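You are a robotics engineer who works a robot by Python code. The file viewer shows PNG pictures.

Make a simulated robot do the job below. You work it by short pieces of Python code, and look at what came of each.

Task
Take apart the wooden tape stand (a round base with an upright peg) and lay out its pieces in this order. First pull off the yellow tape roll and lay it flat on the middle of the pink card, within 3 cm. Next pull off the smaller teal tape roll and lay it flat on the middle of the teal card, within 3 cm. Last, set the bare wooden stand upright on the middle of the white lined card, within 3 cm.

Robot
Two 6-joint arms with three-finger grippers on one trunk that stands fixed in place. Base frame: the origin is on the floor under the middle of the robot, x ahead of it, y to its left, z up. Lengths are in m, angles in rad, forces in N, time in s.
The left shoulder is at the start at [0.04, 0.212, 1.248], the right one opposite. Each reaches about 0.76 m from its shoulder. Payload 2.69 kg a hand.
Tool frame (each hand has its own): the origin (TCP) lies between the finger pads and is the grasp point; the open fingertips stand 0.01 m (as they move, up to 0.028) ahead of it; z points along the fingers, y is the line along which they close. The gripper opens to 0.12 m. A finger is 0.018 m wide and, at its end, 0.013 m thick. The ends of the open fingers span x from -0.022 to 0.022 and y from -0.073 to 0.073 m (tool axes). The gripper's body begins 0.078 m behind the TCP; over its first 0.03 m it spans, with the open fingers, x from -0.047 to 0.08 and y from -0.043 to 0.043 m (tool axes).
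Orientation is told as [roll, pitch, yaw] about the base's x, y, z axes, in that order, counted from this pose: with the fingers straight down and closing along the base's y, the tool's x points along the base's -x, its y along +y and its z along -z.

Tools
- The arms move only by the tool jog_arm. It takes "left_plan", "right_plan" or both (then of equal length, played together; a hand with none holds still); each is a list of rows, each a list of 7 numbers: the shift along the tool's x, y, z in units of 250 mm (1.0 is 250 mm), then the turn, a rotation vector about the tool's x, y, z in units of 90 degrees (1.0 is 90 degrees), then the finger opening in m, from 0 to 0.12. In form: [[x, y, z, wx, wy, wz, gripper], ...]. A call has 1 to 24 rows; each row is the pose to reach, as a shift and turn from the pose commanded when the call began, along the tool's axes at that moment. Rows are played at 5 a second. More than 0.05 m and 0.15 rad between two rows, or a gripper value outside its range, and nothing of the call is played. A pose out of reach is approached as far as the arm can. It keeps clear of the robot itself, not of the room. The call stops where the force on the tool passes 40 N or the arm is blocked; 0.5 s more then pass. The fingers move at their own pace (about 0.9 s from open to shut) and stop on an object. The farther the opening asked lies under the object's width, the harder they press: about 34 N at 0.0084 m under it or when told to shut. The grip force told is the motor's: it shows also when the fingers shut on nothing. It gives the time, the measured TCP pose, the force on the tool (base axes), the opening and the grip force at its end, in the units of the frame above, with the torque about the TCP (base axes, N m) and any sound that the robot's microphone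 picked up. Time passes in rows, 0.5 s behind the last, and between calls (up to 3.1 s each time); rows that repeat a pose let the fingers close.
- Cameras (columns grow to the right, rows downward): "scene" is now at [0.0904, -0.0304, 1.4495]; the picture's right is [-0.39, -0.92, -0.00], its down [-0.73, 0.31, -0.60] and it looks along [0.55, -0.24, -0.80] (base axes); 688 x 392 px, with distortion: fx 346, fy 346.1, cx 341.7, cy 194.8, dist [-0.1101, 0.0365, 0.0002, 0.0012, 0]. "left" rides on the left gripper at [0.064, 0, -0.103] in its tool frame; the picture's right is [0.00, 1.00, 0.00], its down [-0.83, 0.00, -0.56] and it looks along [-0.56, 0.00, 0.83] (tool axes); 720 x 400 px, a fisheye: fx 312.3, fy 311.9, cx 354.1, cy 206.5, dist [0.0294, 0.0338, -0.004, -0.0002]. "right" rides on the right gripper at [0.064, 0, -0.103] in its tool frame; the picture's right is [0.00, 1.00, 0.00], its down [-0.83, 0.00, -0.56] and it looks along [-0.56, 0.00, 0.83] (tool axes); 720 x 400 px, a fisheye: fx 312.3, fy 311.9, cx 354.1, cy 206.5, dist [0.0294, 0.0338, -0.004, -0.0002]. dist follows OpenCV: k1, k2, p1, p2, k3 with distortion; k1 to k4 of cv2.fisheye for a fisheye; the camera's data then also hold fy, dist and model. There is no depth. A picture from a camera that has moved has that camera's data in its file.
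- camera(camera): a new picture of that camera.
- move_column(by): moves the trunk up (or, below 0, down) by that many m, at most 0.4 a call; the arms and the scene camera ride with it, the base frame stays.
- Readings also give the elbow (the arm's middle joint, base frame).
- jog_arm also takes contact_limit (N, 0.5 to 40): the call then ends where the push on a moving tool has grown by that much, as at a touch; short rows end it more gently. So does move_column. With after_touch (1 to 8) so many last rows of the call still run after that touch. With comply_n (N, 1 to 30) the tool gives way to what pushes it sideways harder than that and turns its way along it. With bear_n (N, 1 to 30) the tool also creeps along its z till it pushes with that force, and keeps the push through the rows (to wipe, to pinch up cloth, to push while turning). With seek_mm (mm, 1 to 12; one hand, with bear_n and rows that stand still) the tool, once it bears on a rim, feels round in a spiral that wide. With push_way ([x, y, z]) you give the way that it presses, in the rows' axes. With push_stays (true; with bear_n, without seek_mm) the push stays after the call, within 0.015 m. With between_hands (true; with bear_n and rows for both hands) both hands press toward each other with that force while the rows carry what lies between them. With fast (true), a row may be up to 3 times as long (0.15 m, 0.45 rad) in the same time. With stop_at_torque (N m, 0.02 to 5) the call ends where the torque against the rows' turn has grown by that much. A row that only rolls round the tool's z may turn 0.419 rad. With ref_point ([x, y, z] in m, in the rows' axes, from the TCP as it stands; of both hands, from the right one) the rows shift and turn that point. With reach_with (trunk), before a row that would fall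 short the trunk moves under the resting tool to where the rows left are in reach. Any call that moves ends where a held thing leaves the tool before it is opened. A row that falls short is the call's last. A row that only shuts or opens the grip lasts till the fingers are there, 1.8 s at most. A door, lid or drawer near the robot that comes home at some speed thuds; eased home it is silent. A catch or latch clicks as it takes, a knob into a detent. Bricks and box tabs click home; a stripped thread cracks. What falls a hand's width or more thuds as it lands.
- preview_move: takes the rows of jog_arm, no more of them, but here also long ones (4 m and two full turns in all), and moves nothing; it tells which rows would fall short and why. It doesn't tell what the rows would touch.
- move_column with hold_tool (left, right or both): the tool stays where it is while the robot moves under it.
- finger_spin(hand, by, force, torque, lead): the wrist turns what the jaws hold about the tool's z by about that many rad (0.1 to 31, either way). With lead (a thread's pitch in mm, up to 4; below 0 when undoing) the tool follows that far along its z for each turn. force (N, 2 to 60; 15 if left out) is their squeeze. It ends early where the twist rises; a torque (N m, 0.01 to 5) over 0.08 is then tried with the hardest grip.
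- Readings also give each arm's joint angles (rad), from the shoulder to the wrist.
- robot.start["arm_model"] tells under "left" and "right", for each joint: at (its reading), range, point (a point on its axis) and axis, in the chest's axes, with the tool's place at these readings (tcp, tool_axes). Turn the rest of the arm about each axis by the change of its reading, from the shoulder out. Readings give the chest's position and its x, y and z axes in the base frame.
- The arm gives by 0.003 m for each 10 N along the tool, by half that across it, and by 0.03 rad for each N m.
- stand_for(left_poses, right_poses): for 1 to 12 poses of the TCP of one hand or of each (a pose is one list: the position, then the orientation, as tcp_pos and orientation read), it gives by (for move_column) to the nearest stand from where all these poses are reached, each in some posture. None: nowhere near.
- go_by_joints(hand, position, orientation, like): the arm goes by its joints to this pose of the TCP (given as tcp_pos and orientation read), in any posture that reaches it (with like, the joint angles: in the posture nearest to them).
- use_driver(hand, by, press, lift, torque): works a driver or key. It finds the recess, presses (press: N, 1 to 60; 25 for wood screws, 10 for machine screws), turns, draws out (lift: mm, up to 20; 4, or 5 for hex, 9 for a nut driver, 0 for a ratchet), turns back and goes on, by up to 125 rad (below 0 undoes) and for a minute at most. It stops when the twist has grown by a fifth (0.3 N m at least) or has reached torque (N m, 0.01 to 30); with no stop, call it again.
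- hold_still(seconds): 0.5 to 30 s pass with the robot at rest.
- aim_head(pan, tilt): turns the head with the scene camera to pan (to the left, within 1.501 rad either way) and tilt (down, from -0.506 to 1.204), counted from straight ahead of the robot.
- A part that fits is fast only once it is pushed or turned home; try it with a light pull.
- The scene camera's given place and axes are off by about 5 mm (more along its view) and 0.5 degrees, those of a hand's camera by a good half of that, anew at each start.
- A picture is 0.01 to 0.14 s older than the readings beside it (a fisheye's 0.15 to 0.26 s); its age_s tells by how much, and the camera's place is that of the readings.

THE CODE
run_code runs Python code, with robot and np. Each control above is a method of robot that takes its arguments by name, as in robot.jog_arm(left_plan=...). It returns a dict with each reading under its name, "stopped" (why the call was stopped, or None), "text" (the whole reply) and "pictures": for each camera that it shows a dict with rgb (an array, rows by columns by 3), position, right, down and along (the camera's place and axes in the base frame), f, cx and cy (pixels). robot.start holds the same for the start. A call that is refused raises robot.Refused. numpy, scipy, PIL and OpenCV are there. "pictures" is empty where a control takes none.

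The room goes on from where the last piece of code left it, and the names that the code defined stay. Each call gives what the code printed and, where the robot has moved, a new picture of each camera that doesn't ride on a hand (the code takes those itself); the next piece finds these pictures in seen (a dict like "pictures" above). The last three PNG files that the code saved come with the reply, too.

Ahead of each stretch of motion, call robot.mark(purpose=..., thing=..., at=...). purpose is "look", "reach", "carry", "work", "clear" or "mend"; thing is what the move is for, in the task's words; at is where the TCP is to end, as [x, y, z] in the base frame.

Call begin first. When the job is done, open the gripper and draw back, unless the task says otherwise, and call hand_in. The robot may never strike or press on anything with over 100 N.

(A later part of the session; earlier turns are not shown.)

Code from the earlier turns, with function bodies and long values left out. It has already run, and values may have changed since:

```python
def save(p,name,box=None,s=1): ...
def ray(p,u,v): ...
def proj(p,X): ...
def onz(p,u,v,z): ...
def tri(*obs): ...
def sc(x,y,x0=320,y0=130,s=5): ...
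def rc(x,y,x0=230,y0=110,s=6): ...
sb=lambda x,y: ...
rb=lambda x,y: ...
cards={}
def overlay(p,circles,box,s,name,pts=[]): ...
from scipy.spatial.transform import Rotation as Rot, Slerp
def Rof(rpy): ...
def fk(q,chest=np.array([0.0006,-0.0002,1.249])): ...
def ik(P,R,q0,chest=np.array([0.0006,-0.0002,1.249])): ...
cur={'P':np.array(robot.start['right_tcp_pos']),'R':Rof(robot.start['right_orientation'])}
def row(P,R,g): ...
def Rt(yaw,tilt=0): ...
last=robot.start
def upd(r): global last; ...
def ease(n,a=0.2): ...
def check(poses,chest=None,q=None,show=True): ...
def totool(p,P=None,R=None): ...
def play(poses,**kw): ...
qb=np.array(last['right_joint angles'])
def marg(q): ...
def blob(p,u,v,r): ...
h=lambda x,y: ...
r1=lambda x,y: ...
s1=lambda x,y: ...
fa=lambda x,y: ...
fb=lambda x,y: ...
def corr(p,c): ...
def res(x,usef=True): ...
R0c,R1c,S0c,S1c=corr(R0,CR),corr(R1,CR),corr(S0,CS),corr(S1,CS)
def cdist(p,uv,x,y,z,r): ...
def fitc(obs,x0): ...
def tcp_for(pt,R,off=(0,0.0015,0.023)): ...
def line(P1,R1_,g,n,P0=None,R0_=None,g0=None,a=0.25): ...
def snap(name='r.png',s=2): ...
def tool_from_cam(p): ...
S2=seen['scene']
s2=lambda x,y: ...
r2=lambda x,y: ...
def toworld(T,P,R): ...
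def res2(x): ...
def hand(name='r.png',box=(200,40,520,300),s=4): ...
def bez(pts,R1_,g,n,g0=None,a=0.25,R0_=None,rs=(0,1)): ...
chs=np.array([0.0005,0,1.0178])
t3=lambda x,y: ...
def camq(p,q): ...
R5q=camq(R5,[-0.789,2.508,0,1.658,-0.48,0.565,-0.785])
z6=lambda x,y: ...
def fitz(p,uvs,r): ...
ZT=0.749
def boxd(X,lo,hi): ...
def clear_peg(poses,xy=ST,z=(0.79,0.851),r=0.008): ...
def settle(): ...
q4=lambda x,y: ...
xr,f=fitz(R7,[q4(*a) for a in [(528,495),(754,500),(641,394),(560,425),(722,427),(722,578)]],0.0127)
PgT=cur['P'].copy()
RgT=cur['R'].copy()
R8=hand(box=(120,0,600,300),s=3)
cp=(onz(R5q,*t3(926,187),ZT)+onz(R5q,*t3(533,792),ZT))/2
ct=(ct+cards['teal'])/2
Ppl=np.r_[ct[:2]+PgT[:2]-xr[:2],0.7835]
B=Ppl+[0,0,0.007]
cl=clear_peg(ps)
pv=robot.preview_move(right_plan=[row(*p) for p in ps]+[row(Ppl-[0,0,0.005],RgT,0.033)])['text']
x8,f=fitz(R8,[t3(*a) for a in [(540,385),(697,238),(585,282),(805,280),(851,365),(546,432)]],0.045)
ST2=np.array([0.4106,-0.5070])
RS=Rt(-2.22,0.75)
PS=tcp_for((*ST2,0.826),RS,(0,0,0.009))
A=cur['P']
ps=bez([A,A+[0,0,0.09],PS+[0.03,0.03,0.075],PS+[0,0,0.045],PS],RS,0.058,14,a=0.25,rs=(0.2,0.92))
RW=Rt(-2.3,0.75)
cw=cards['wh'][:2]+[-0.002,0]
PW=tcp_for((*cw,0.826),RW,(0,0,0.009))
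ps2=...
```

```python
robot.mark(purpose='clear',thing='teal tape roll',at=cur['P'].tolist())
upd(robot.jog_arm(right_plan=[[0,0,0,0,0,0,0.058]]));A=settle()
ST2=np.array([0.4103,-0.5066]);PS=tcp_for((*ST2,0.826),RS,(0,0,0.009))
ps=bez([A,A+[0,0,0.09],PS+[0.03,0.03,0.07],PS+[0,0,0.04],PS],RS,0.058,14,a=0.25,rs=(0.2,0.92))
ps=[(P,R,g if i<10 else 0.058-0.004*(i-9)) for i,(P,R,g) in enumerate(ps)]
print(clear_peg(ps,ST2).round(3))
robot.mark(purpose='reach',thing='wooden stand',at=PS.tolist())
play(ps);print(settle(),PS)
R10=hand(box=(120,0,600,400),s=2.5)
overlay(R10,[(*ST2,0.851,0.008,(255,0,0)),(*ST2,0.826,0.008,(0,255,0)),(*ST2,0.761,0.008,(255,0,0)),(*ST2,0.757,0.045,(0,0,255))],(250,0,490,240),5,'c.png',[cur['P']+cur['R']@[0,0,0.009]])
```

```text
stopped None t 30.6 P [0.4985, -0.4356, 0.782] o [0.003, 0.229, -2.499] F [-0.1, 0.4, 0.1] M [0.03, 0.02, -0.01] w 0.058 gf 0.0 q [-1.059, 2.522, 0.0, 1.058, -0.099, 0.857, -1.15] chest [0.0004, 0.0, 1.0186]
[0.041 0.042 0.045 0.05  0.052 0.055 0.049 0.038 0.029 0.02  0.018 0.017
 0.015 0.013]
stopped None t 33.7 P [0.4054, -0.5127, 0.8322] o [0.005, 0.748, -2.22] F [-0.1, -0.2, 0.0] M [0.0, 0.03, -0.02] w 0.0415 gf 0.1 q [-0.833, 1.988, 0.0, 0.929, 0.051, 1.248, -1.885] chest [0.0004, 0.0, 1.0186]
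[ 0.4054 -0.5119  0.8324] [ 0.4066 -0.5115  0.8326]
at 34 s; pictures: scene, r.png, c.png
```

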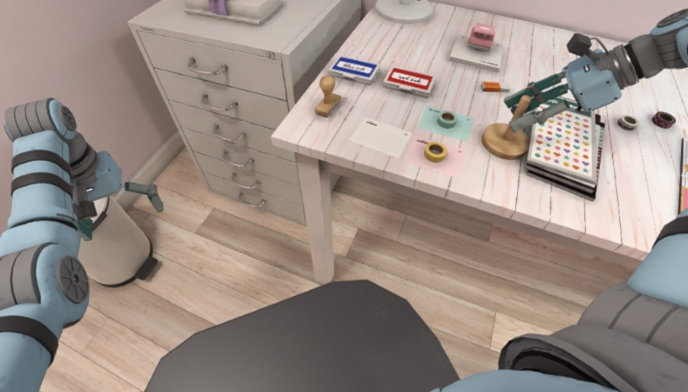

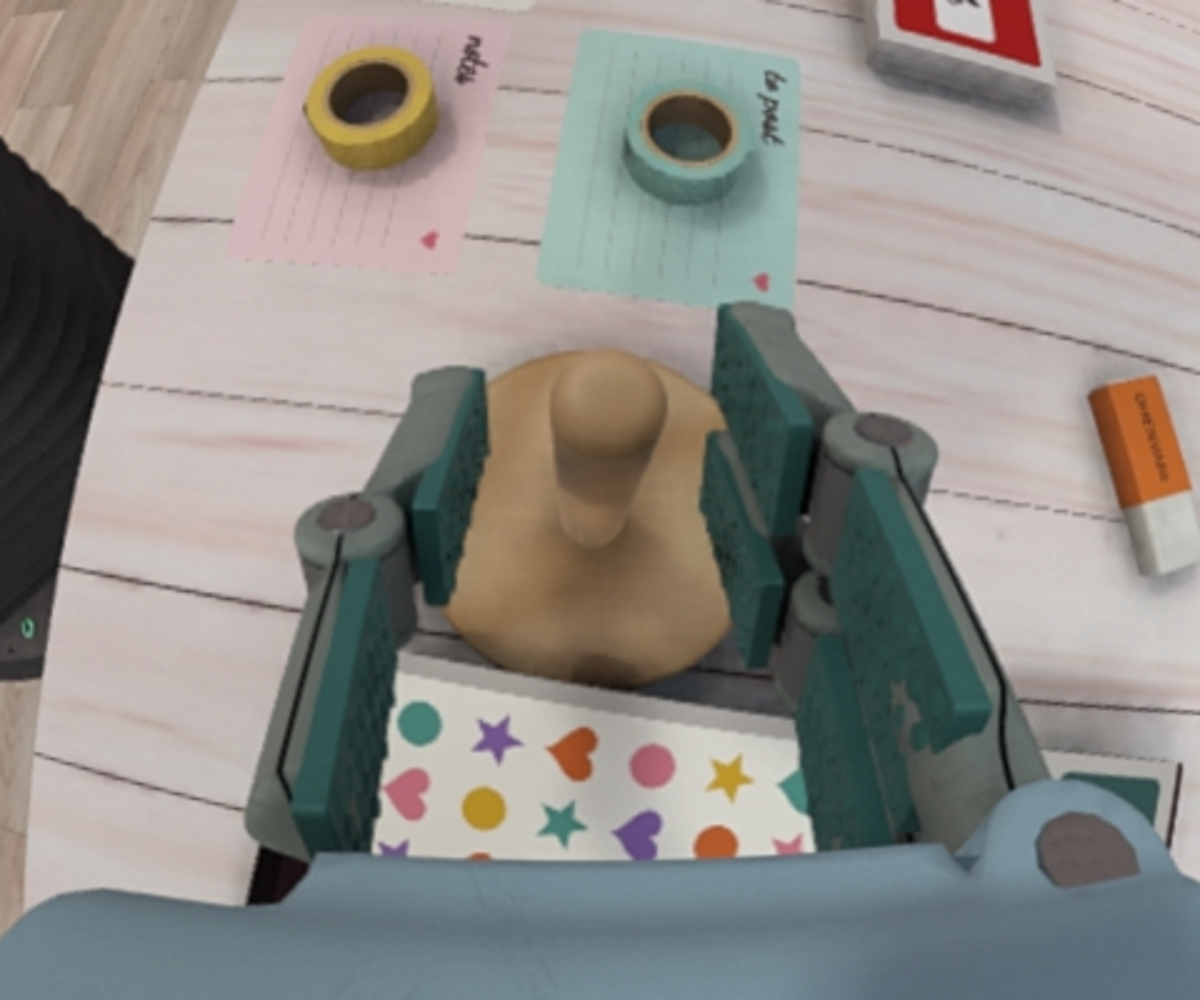

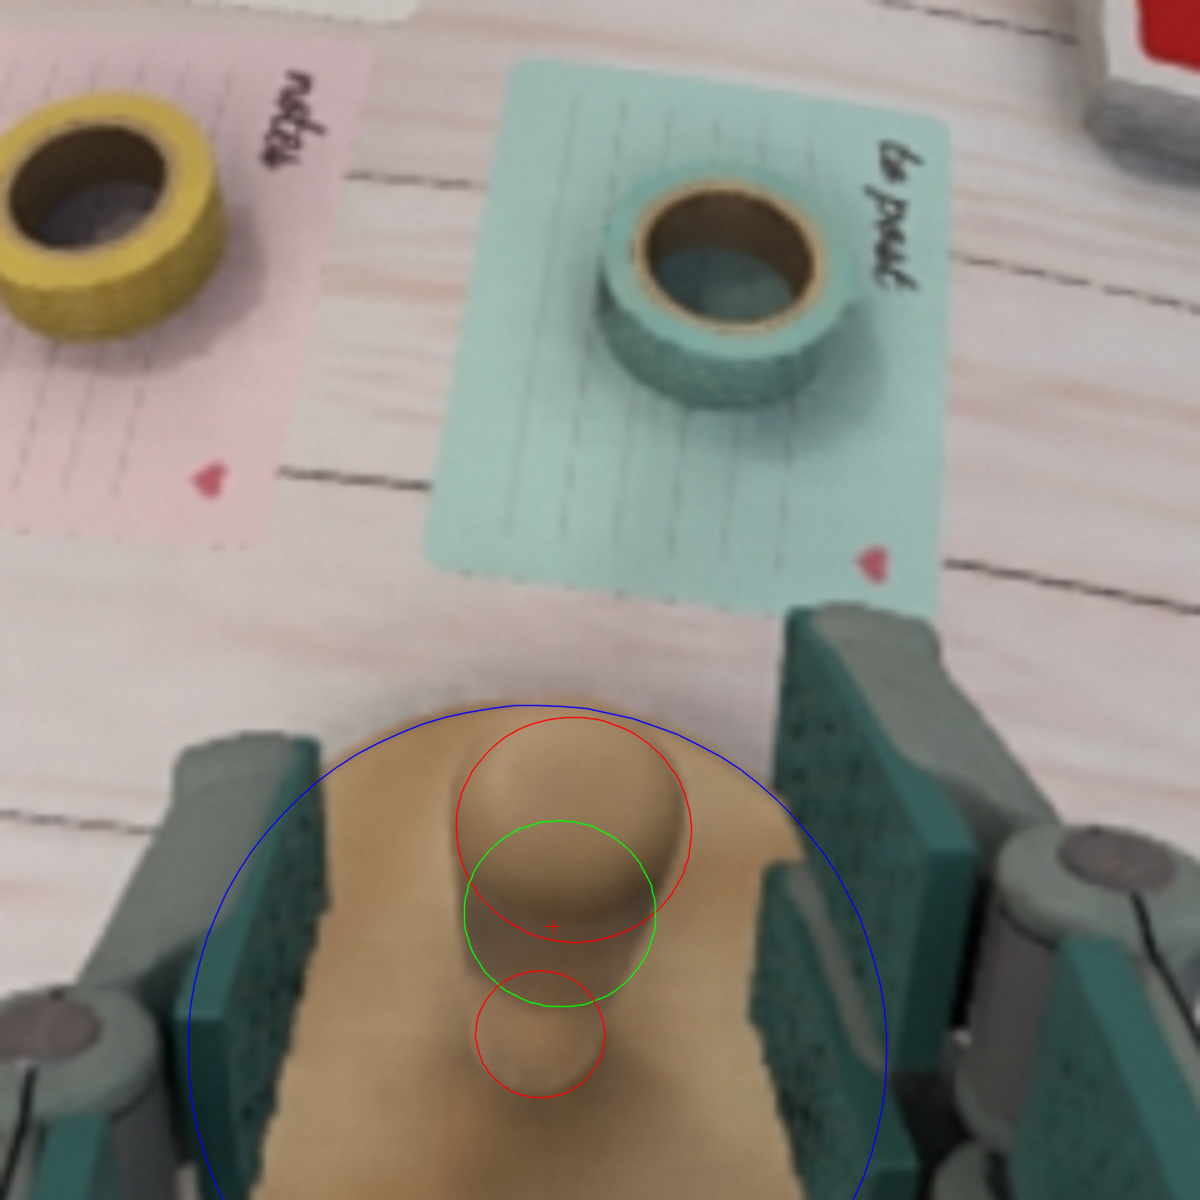

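```python
robot.mark(purpose='reach',thing='wooden stand',at=cur['P'].tolist())
upd(robot.jog_arm(right_plan=[[0,0,0,0,0,0,0.009]]));print(settle())
R11=hand(box=(120,0,600,400),s=2.5)
g25=lambda x,y:(120+x/2.5-.5,y/2.5-.5)
e1,e2=onz(R10,*g25(402,651),0.769),onz(R10,*g25(795,717),0.769);d=(e2-e1)[:2];d/=np.linalg.norm(d);NB=np.array([-d[1],d[0]]);print('book edge dist',(ST2-e1[:2])@NB,NB)
```

```text
stopped None t 34.9 P [0.4054, -0.5122, 0.8324] o [0.004, 0.748, -2.222] F [-0.4, -0.5, 1.0] M [0.03, 0.01, -0.02] w 0.0158 gf 19.6 q [-0.834, 1.991, 0.0, 0.927, 0.056, 1.248, -1.885] chest [0.0004, -0.0001, 1.0186]
[ 0.4067 -0.5118  0.8336]
book edge dist 0.040956003629116 [0.7331 0.6801]
at 35 s; pictures: scene, r.png
```

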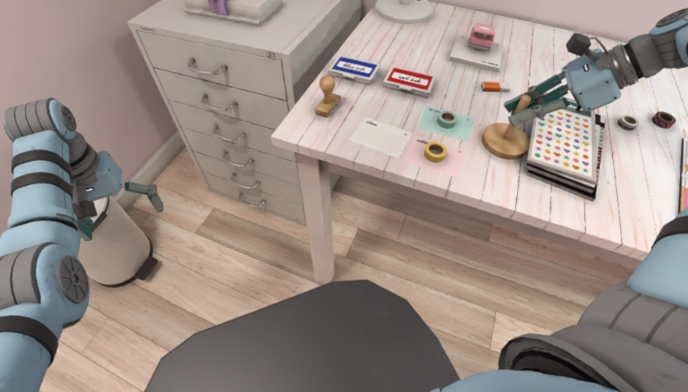

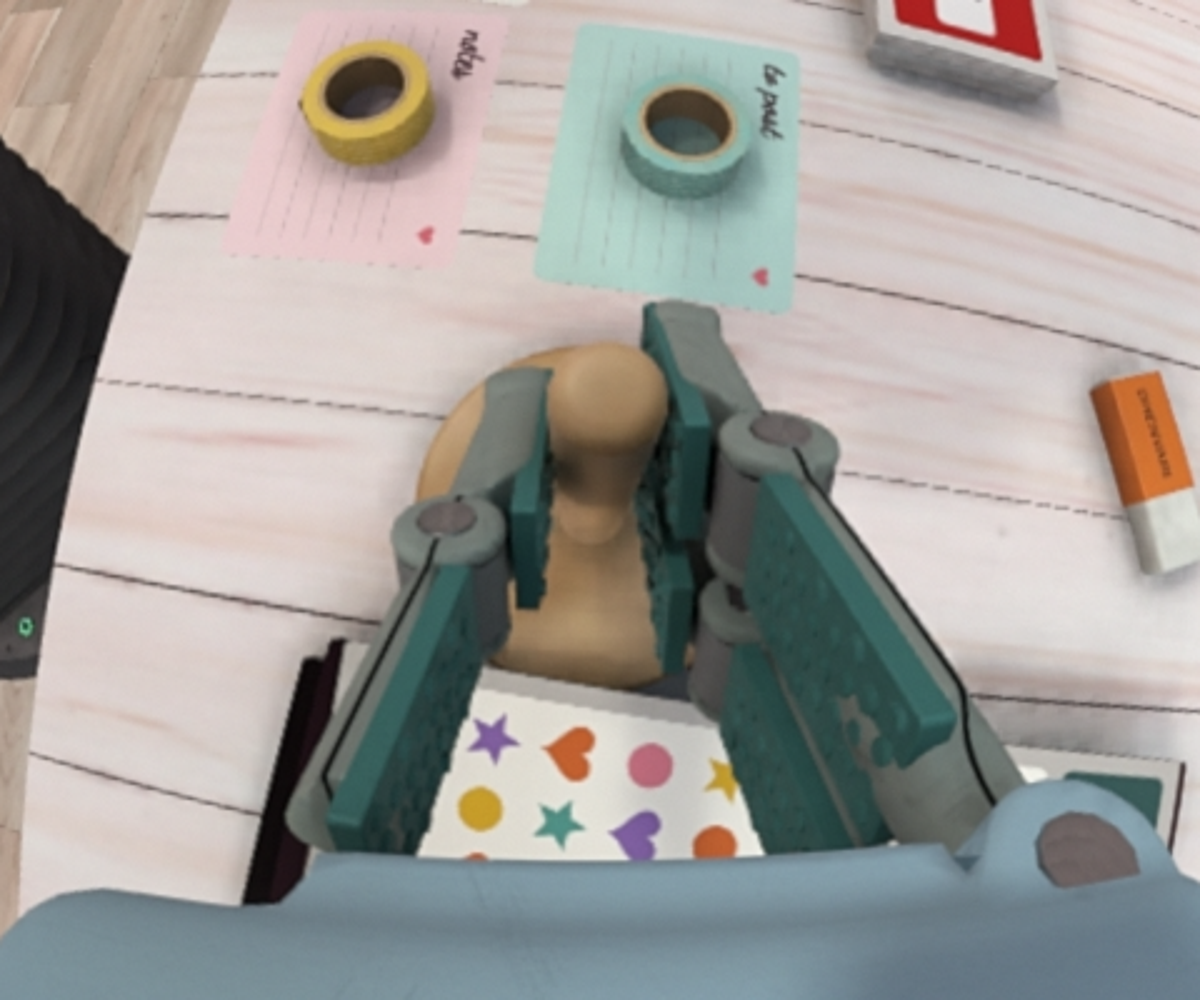

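```python
PgS=np.array([0.4058,-0.512,0.8327]);cur['P']=PgS.copy();RgS=cur['R'].copy()
Rz=Rot.from_euler('z',-0.08).as_matrix();RW=Rz@RgS
PW=np.r_[cw,PgS[2]]+Rz@np.r_[PgS[:2]-ST2,0]
n3=np.r_[NB,0]
first=[(PgS+n3*0.003+[0,0,0.001],RgS,0.009),(PgS+n3*0.011+[0,0,0.0025],RgS,0.009)]
A=first[-1][0];B=PW+[0,0,0.007]
dense=bez([A,A+n3*0.022+[0,0,0.008],A+[0.01,0.025,0.075],PW+[-0.03,-0.06,0.055],PW+[0,0,0.05],B],RW,0.009,400,a=1e-6)
steps=np.array([12,16,21,25,27,27,27,27,27,25,21,15,9,4.]);idx=(np.cumsum(steps)/steps.sum()*400).round().astype(int)-1
ps=first+[dense[i] for i in idx]
for P,R,g in ps:
    c=P[:2]-(PgS[:2]-ST2); print((P-PgS).round(3),'book %.3f'%((c-e1[:2])@NB-0.045),'teal %.3f'%(np.linalg.norm(c-ct[:2])-0.064),'yellow %.3f'%(np.linalg.norm(c-[0.435,-0.361])-0.065))
pv=robot.preview_move(right_plan=[row(*p) for p in ps]+[row(PW-[0,0,0.005],RW,0.009)])['text'];print(pv)
if 'fall short' not in pv:
    robot.mark(purpose='carry',thing='wooden stand',at=PW.tolist())
    play(ps);print(settle())
    R12=hand(box=(120,0,600,400),s=2.5); print(PW)
```

```text
[0.002 0.002 0.001] book -0.001 teal 0.053 yellow 0.080
[0.008 0.007 0.002] book 0.007 teal 0.045 yellow 0.074
[0.014 0.014 0.009] book 0.016 teal 0.037 yellow 0.067
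[0.019 0.024 0.02 ] book 0.026 teal 0.027 yellow 0.057
[0.025 0.038 0.032] book 0.040 teal 0.014 yellow 0.043
[0.034 0.058 0.042] book 0.060 teal -0.001 yellow 0.023
[0.044 0.08  0.048] book 0.082 teal -0.013 yellow 0.003
[0.054 0.103 0.051] book 0.105 teal -0.015 yellow -0.013
[0.064 0.126 0.052] book 0.129 teal -0.005 yellow -0.021
[0.075 0.149 0.05 ] book 0.152 teal 0.012 yellow -0.015
[0.085 0.171 0.046] book 0.175 teal 0.033 yellow 0.001
[0.095 0.192 0.039] book 0.196 teal 0.053 yellow 0.019
[0.102 0.207 0.03 ] book 0.212 teal 0.068 yellow 0.034
[0.106 0.215 0.019] book 0.220 teal 0.077 yellow 0.042
[0.107 0.217 0.011] book 0.222 teal 0.079 yellow 0.044
[0.108 0.217 0.007] book 0.223 teal 0.079 yellow 0.045
every row is in reach
stopped None t 38.7 P [0.5127, -0.2947, 0.8404] o [-0.003, 0.745, -2.302] F [0.1, -0.2, -1.1] M [0.0, -0.01, 0.02] w 0.0158 gf 20.4 q [-0.82, 2.505, 0.0, 1.553, 0.593, 0.576, -1.859] chest [0.0004, 0.0001, 1.0186]
[ 0.5129 -0.2939  0.8406]
[ 0.5133 -0.2946  0.8327]
at 39 s; pictures: scene, r.png
```

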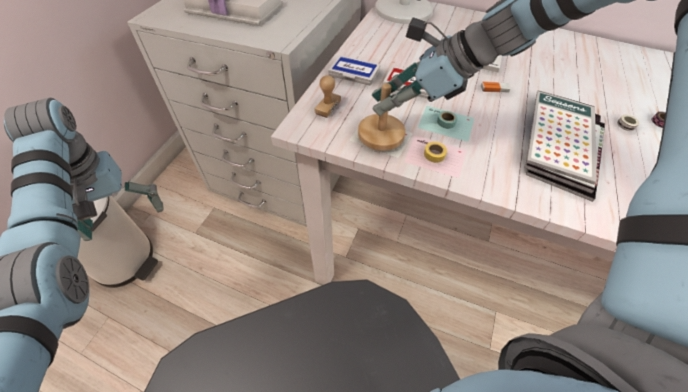

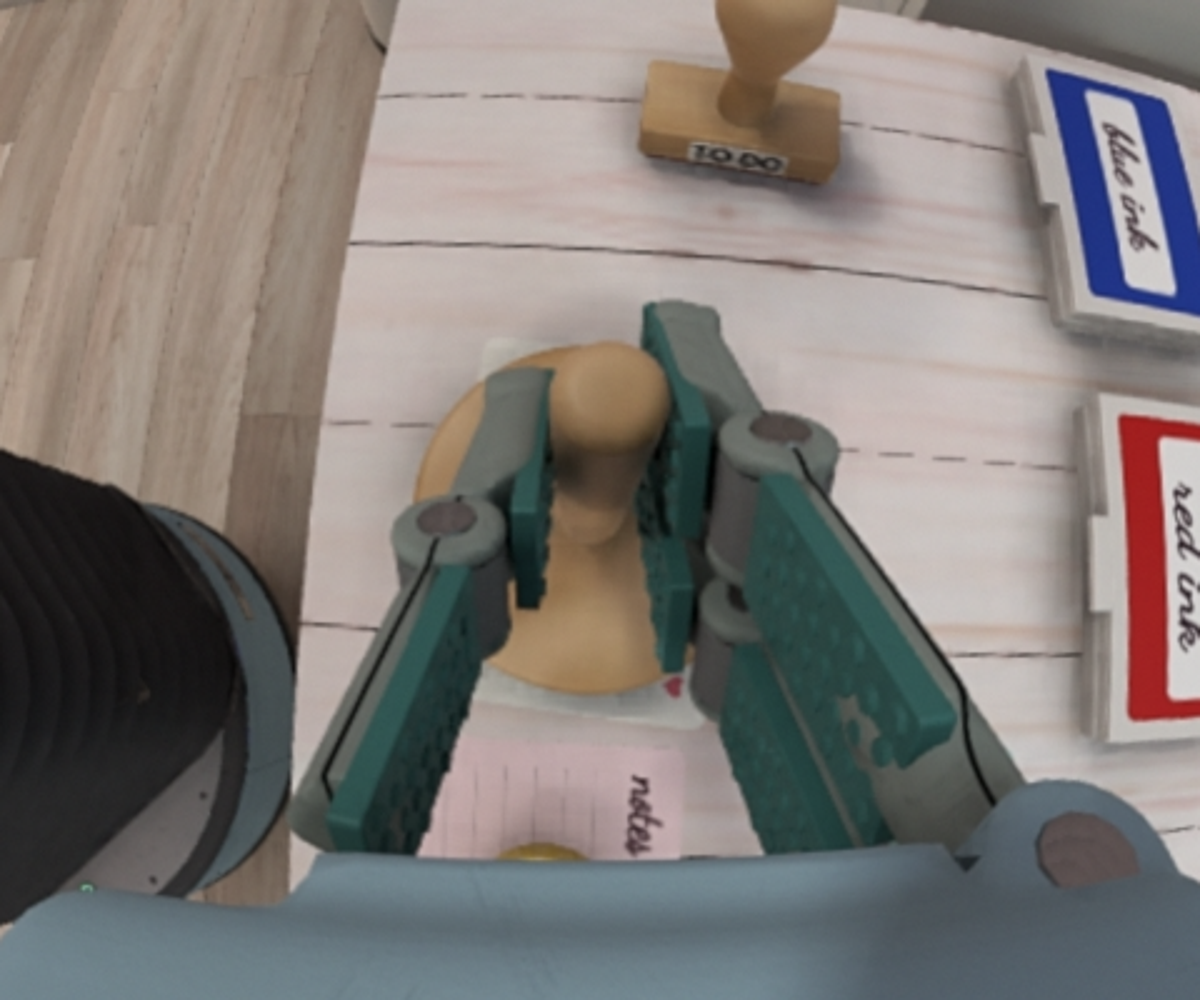

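```python
robot.mark(purpose='carry',thing='wooden stand',at=PW.tolist())
z0=cur['P'][2];z1=PW[2]-0.005
play([(np.r_[cur['P'][:2],z],cur['R'],0.009) for z in np.linspace(z0,z1,8)[1:]],contact_limit=3);print(settle())
R13=hand(box=(120,0,600,400),s=2.5)
```

```text
stopped stopped in row 6 (right hand): the force on the tool changed by as much as was asked; the commanded pose now lies on the row's line, as far along as the tool got t 40.5 P [0.5134, -0.2939, 0.8319] o [0.002, 0.747, -2.301] F [-0.4, 0.1, 0.4] M [0.0, -0.02, 0.01] w 0.0158 gf 20.3 q [-0.843, 2.506, 0.0, 1.55, 0.628, 0.571, -1.899] chest [0.0001, 0.0001, 1.0186]
[ 0.5132 -0.294   0.8328]
at 40 s; pictures: scene, r.png
```

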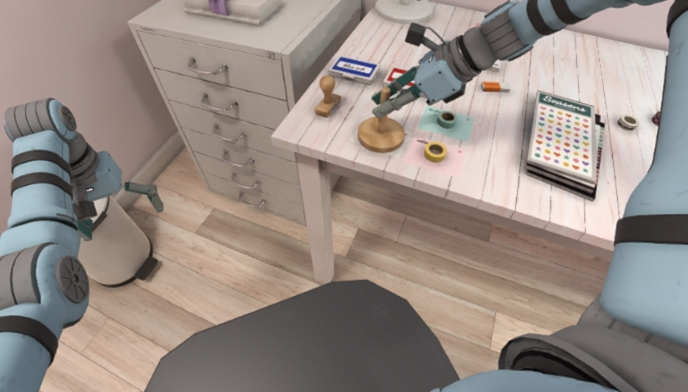

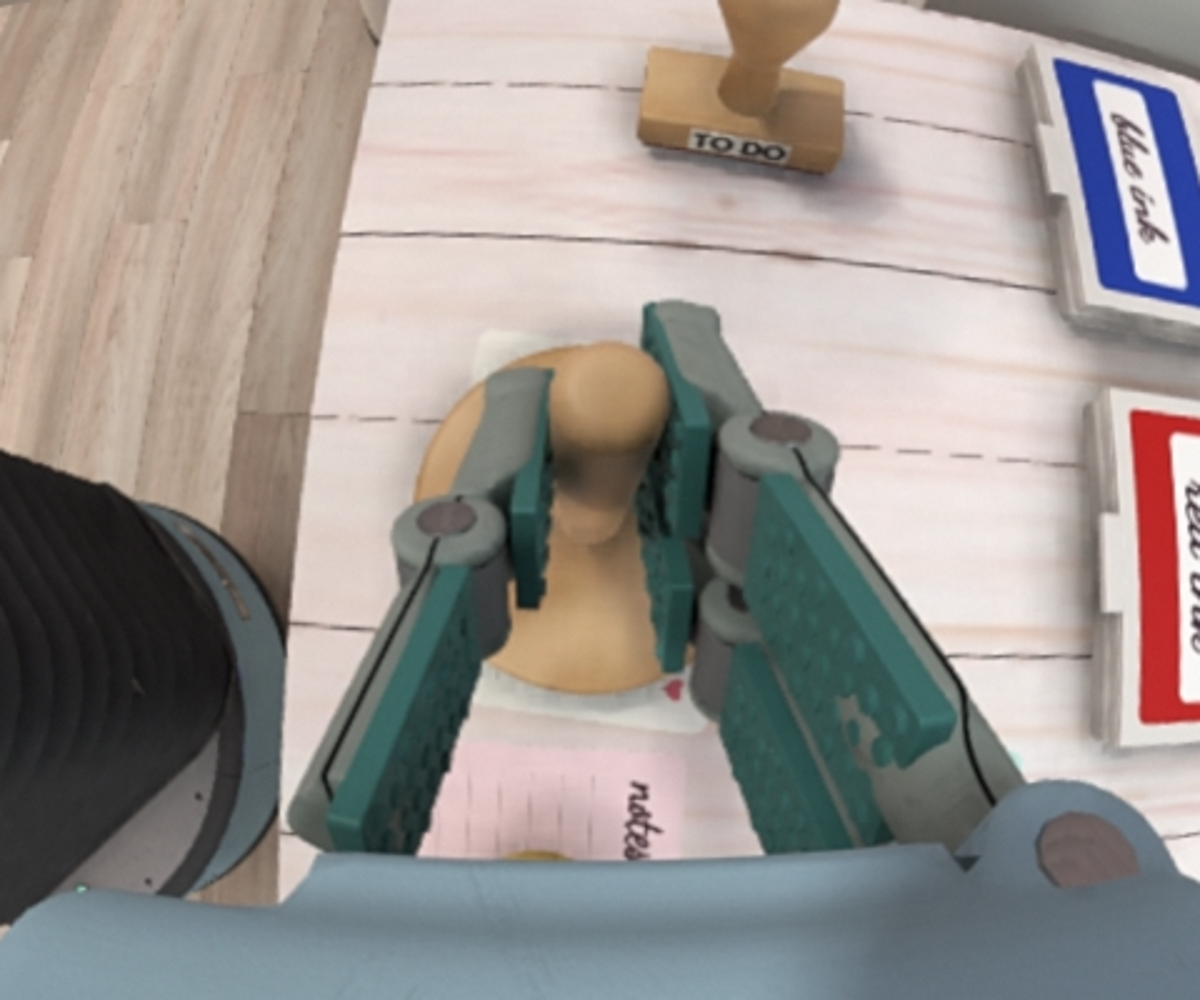

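```python
Pe=cur['P']-0.13*cur['R'][:,2]+[0,0,0.02]
ps=[(cur['P'],cur['R'],0.05)]+line(Pe,cur['R'],0.10,7,g0=0.06,a=0.35)
pv=robot.preview_move(right_plan=[row(*p) for p in ps])['text'];print(pv,clear_peg(ps,cw).round(3))
if 'fall short' not in pv:
    robot.mark(purpose='clear',thing='wooden stand',at=Pe.tolist())
    play(ps);print(settle())
    R14=hand(box=(200,40,520,340),s=4)
    S14=robot.camera(camera='scene')['pictures']['scene'];save(S14,'b.png',(300,50,520,190),6)
```

```text
every row is in reach [0.016 0.022 0.025 0.034 0.058 0.086 0.104 0.111]
stopped None t 43.2 P [0.4531, -0.3604, 0.9475] o [0.001, 0.75, -2.297] F [-1.1, -0.2, -0.6] M [0.0, -0.02, -0.04] w 0.0986 gf 0.1 q [-0.328, 2.192, 0.0, 1.574, -0.199, 0.836, -1.241] chest [0.0004, 0.0, 1.0186]
[ 0.4536 -0.3602  0.9483]
at 43 s; pictures: scene, r.png, b.png
```

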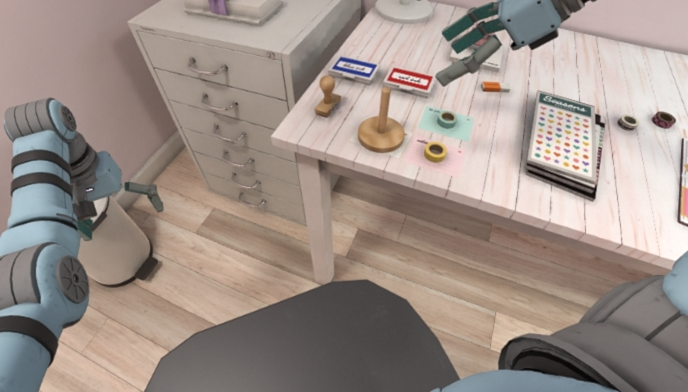

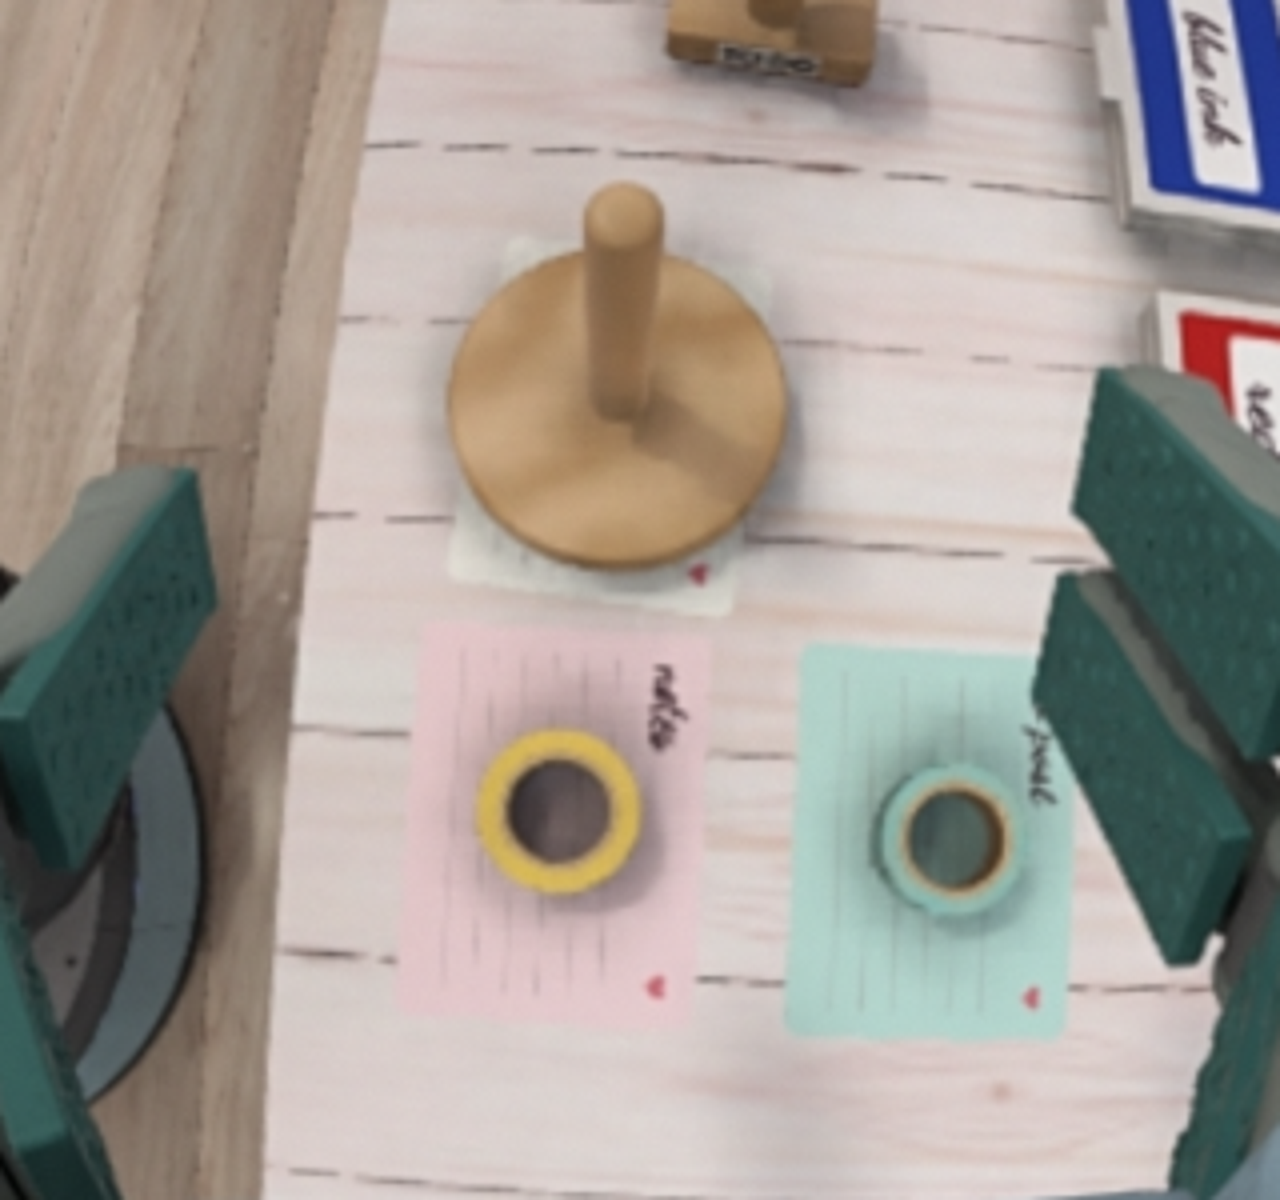

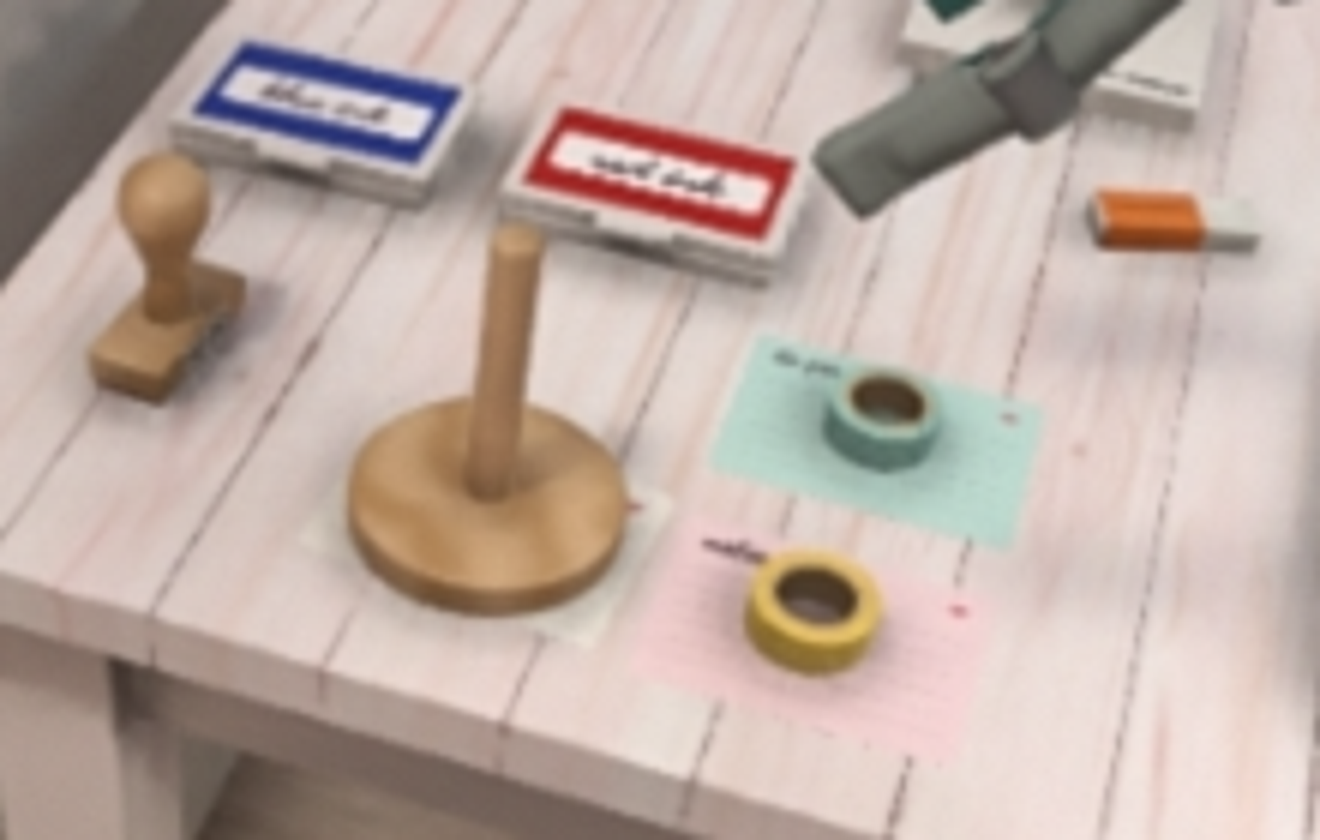

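```python
for nm,cs,o,z in [('yellow',[(422,620),(713,634),(691,1030),(394,1016)],(559,811),0.765),('teal',[(802,643),(1066,1040)],(955,839),0.765),('stand',[(506,235),(774,265),(731,617),(445,580)],(618,402),0.76)]:
    c=np.mean([onz(R14,*q4(*a),ZT) for a in cs],0);print(nm,round(np.linalg.norm((onz(R14,*q4(*o),z)-c)[:2])*1000,1),'mm')
print('book dot',blob(S2,*s2(744,828),4.5),blob(S14,*s2(744,828),4.5))
```

```text
yellow 3.3 mm
teal 1.0 mm
stand 1.0 mm
book dot (np.float64(537.1006791426339), np.float64(154.8192685453133)) (np.float64(537.1183413304495), np.float64(154.83692768159588))
at 43 s; pictures: none, as the robot has not moved
```

Request:
hand_in()

```text
Handed in.
```

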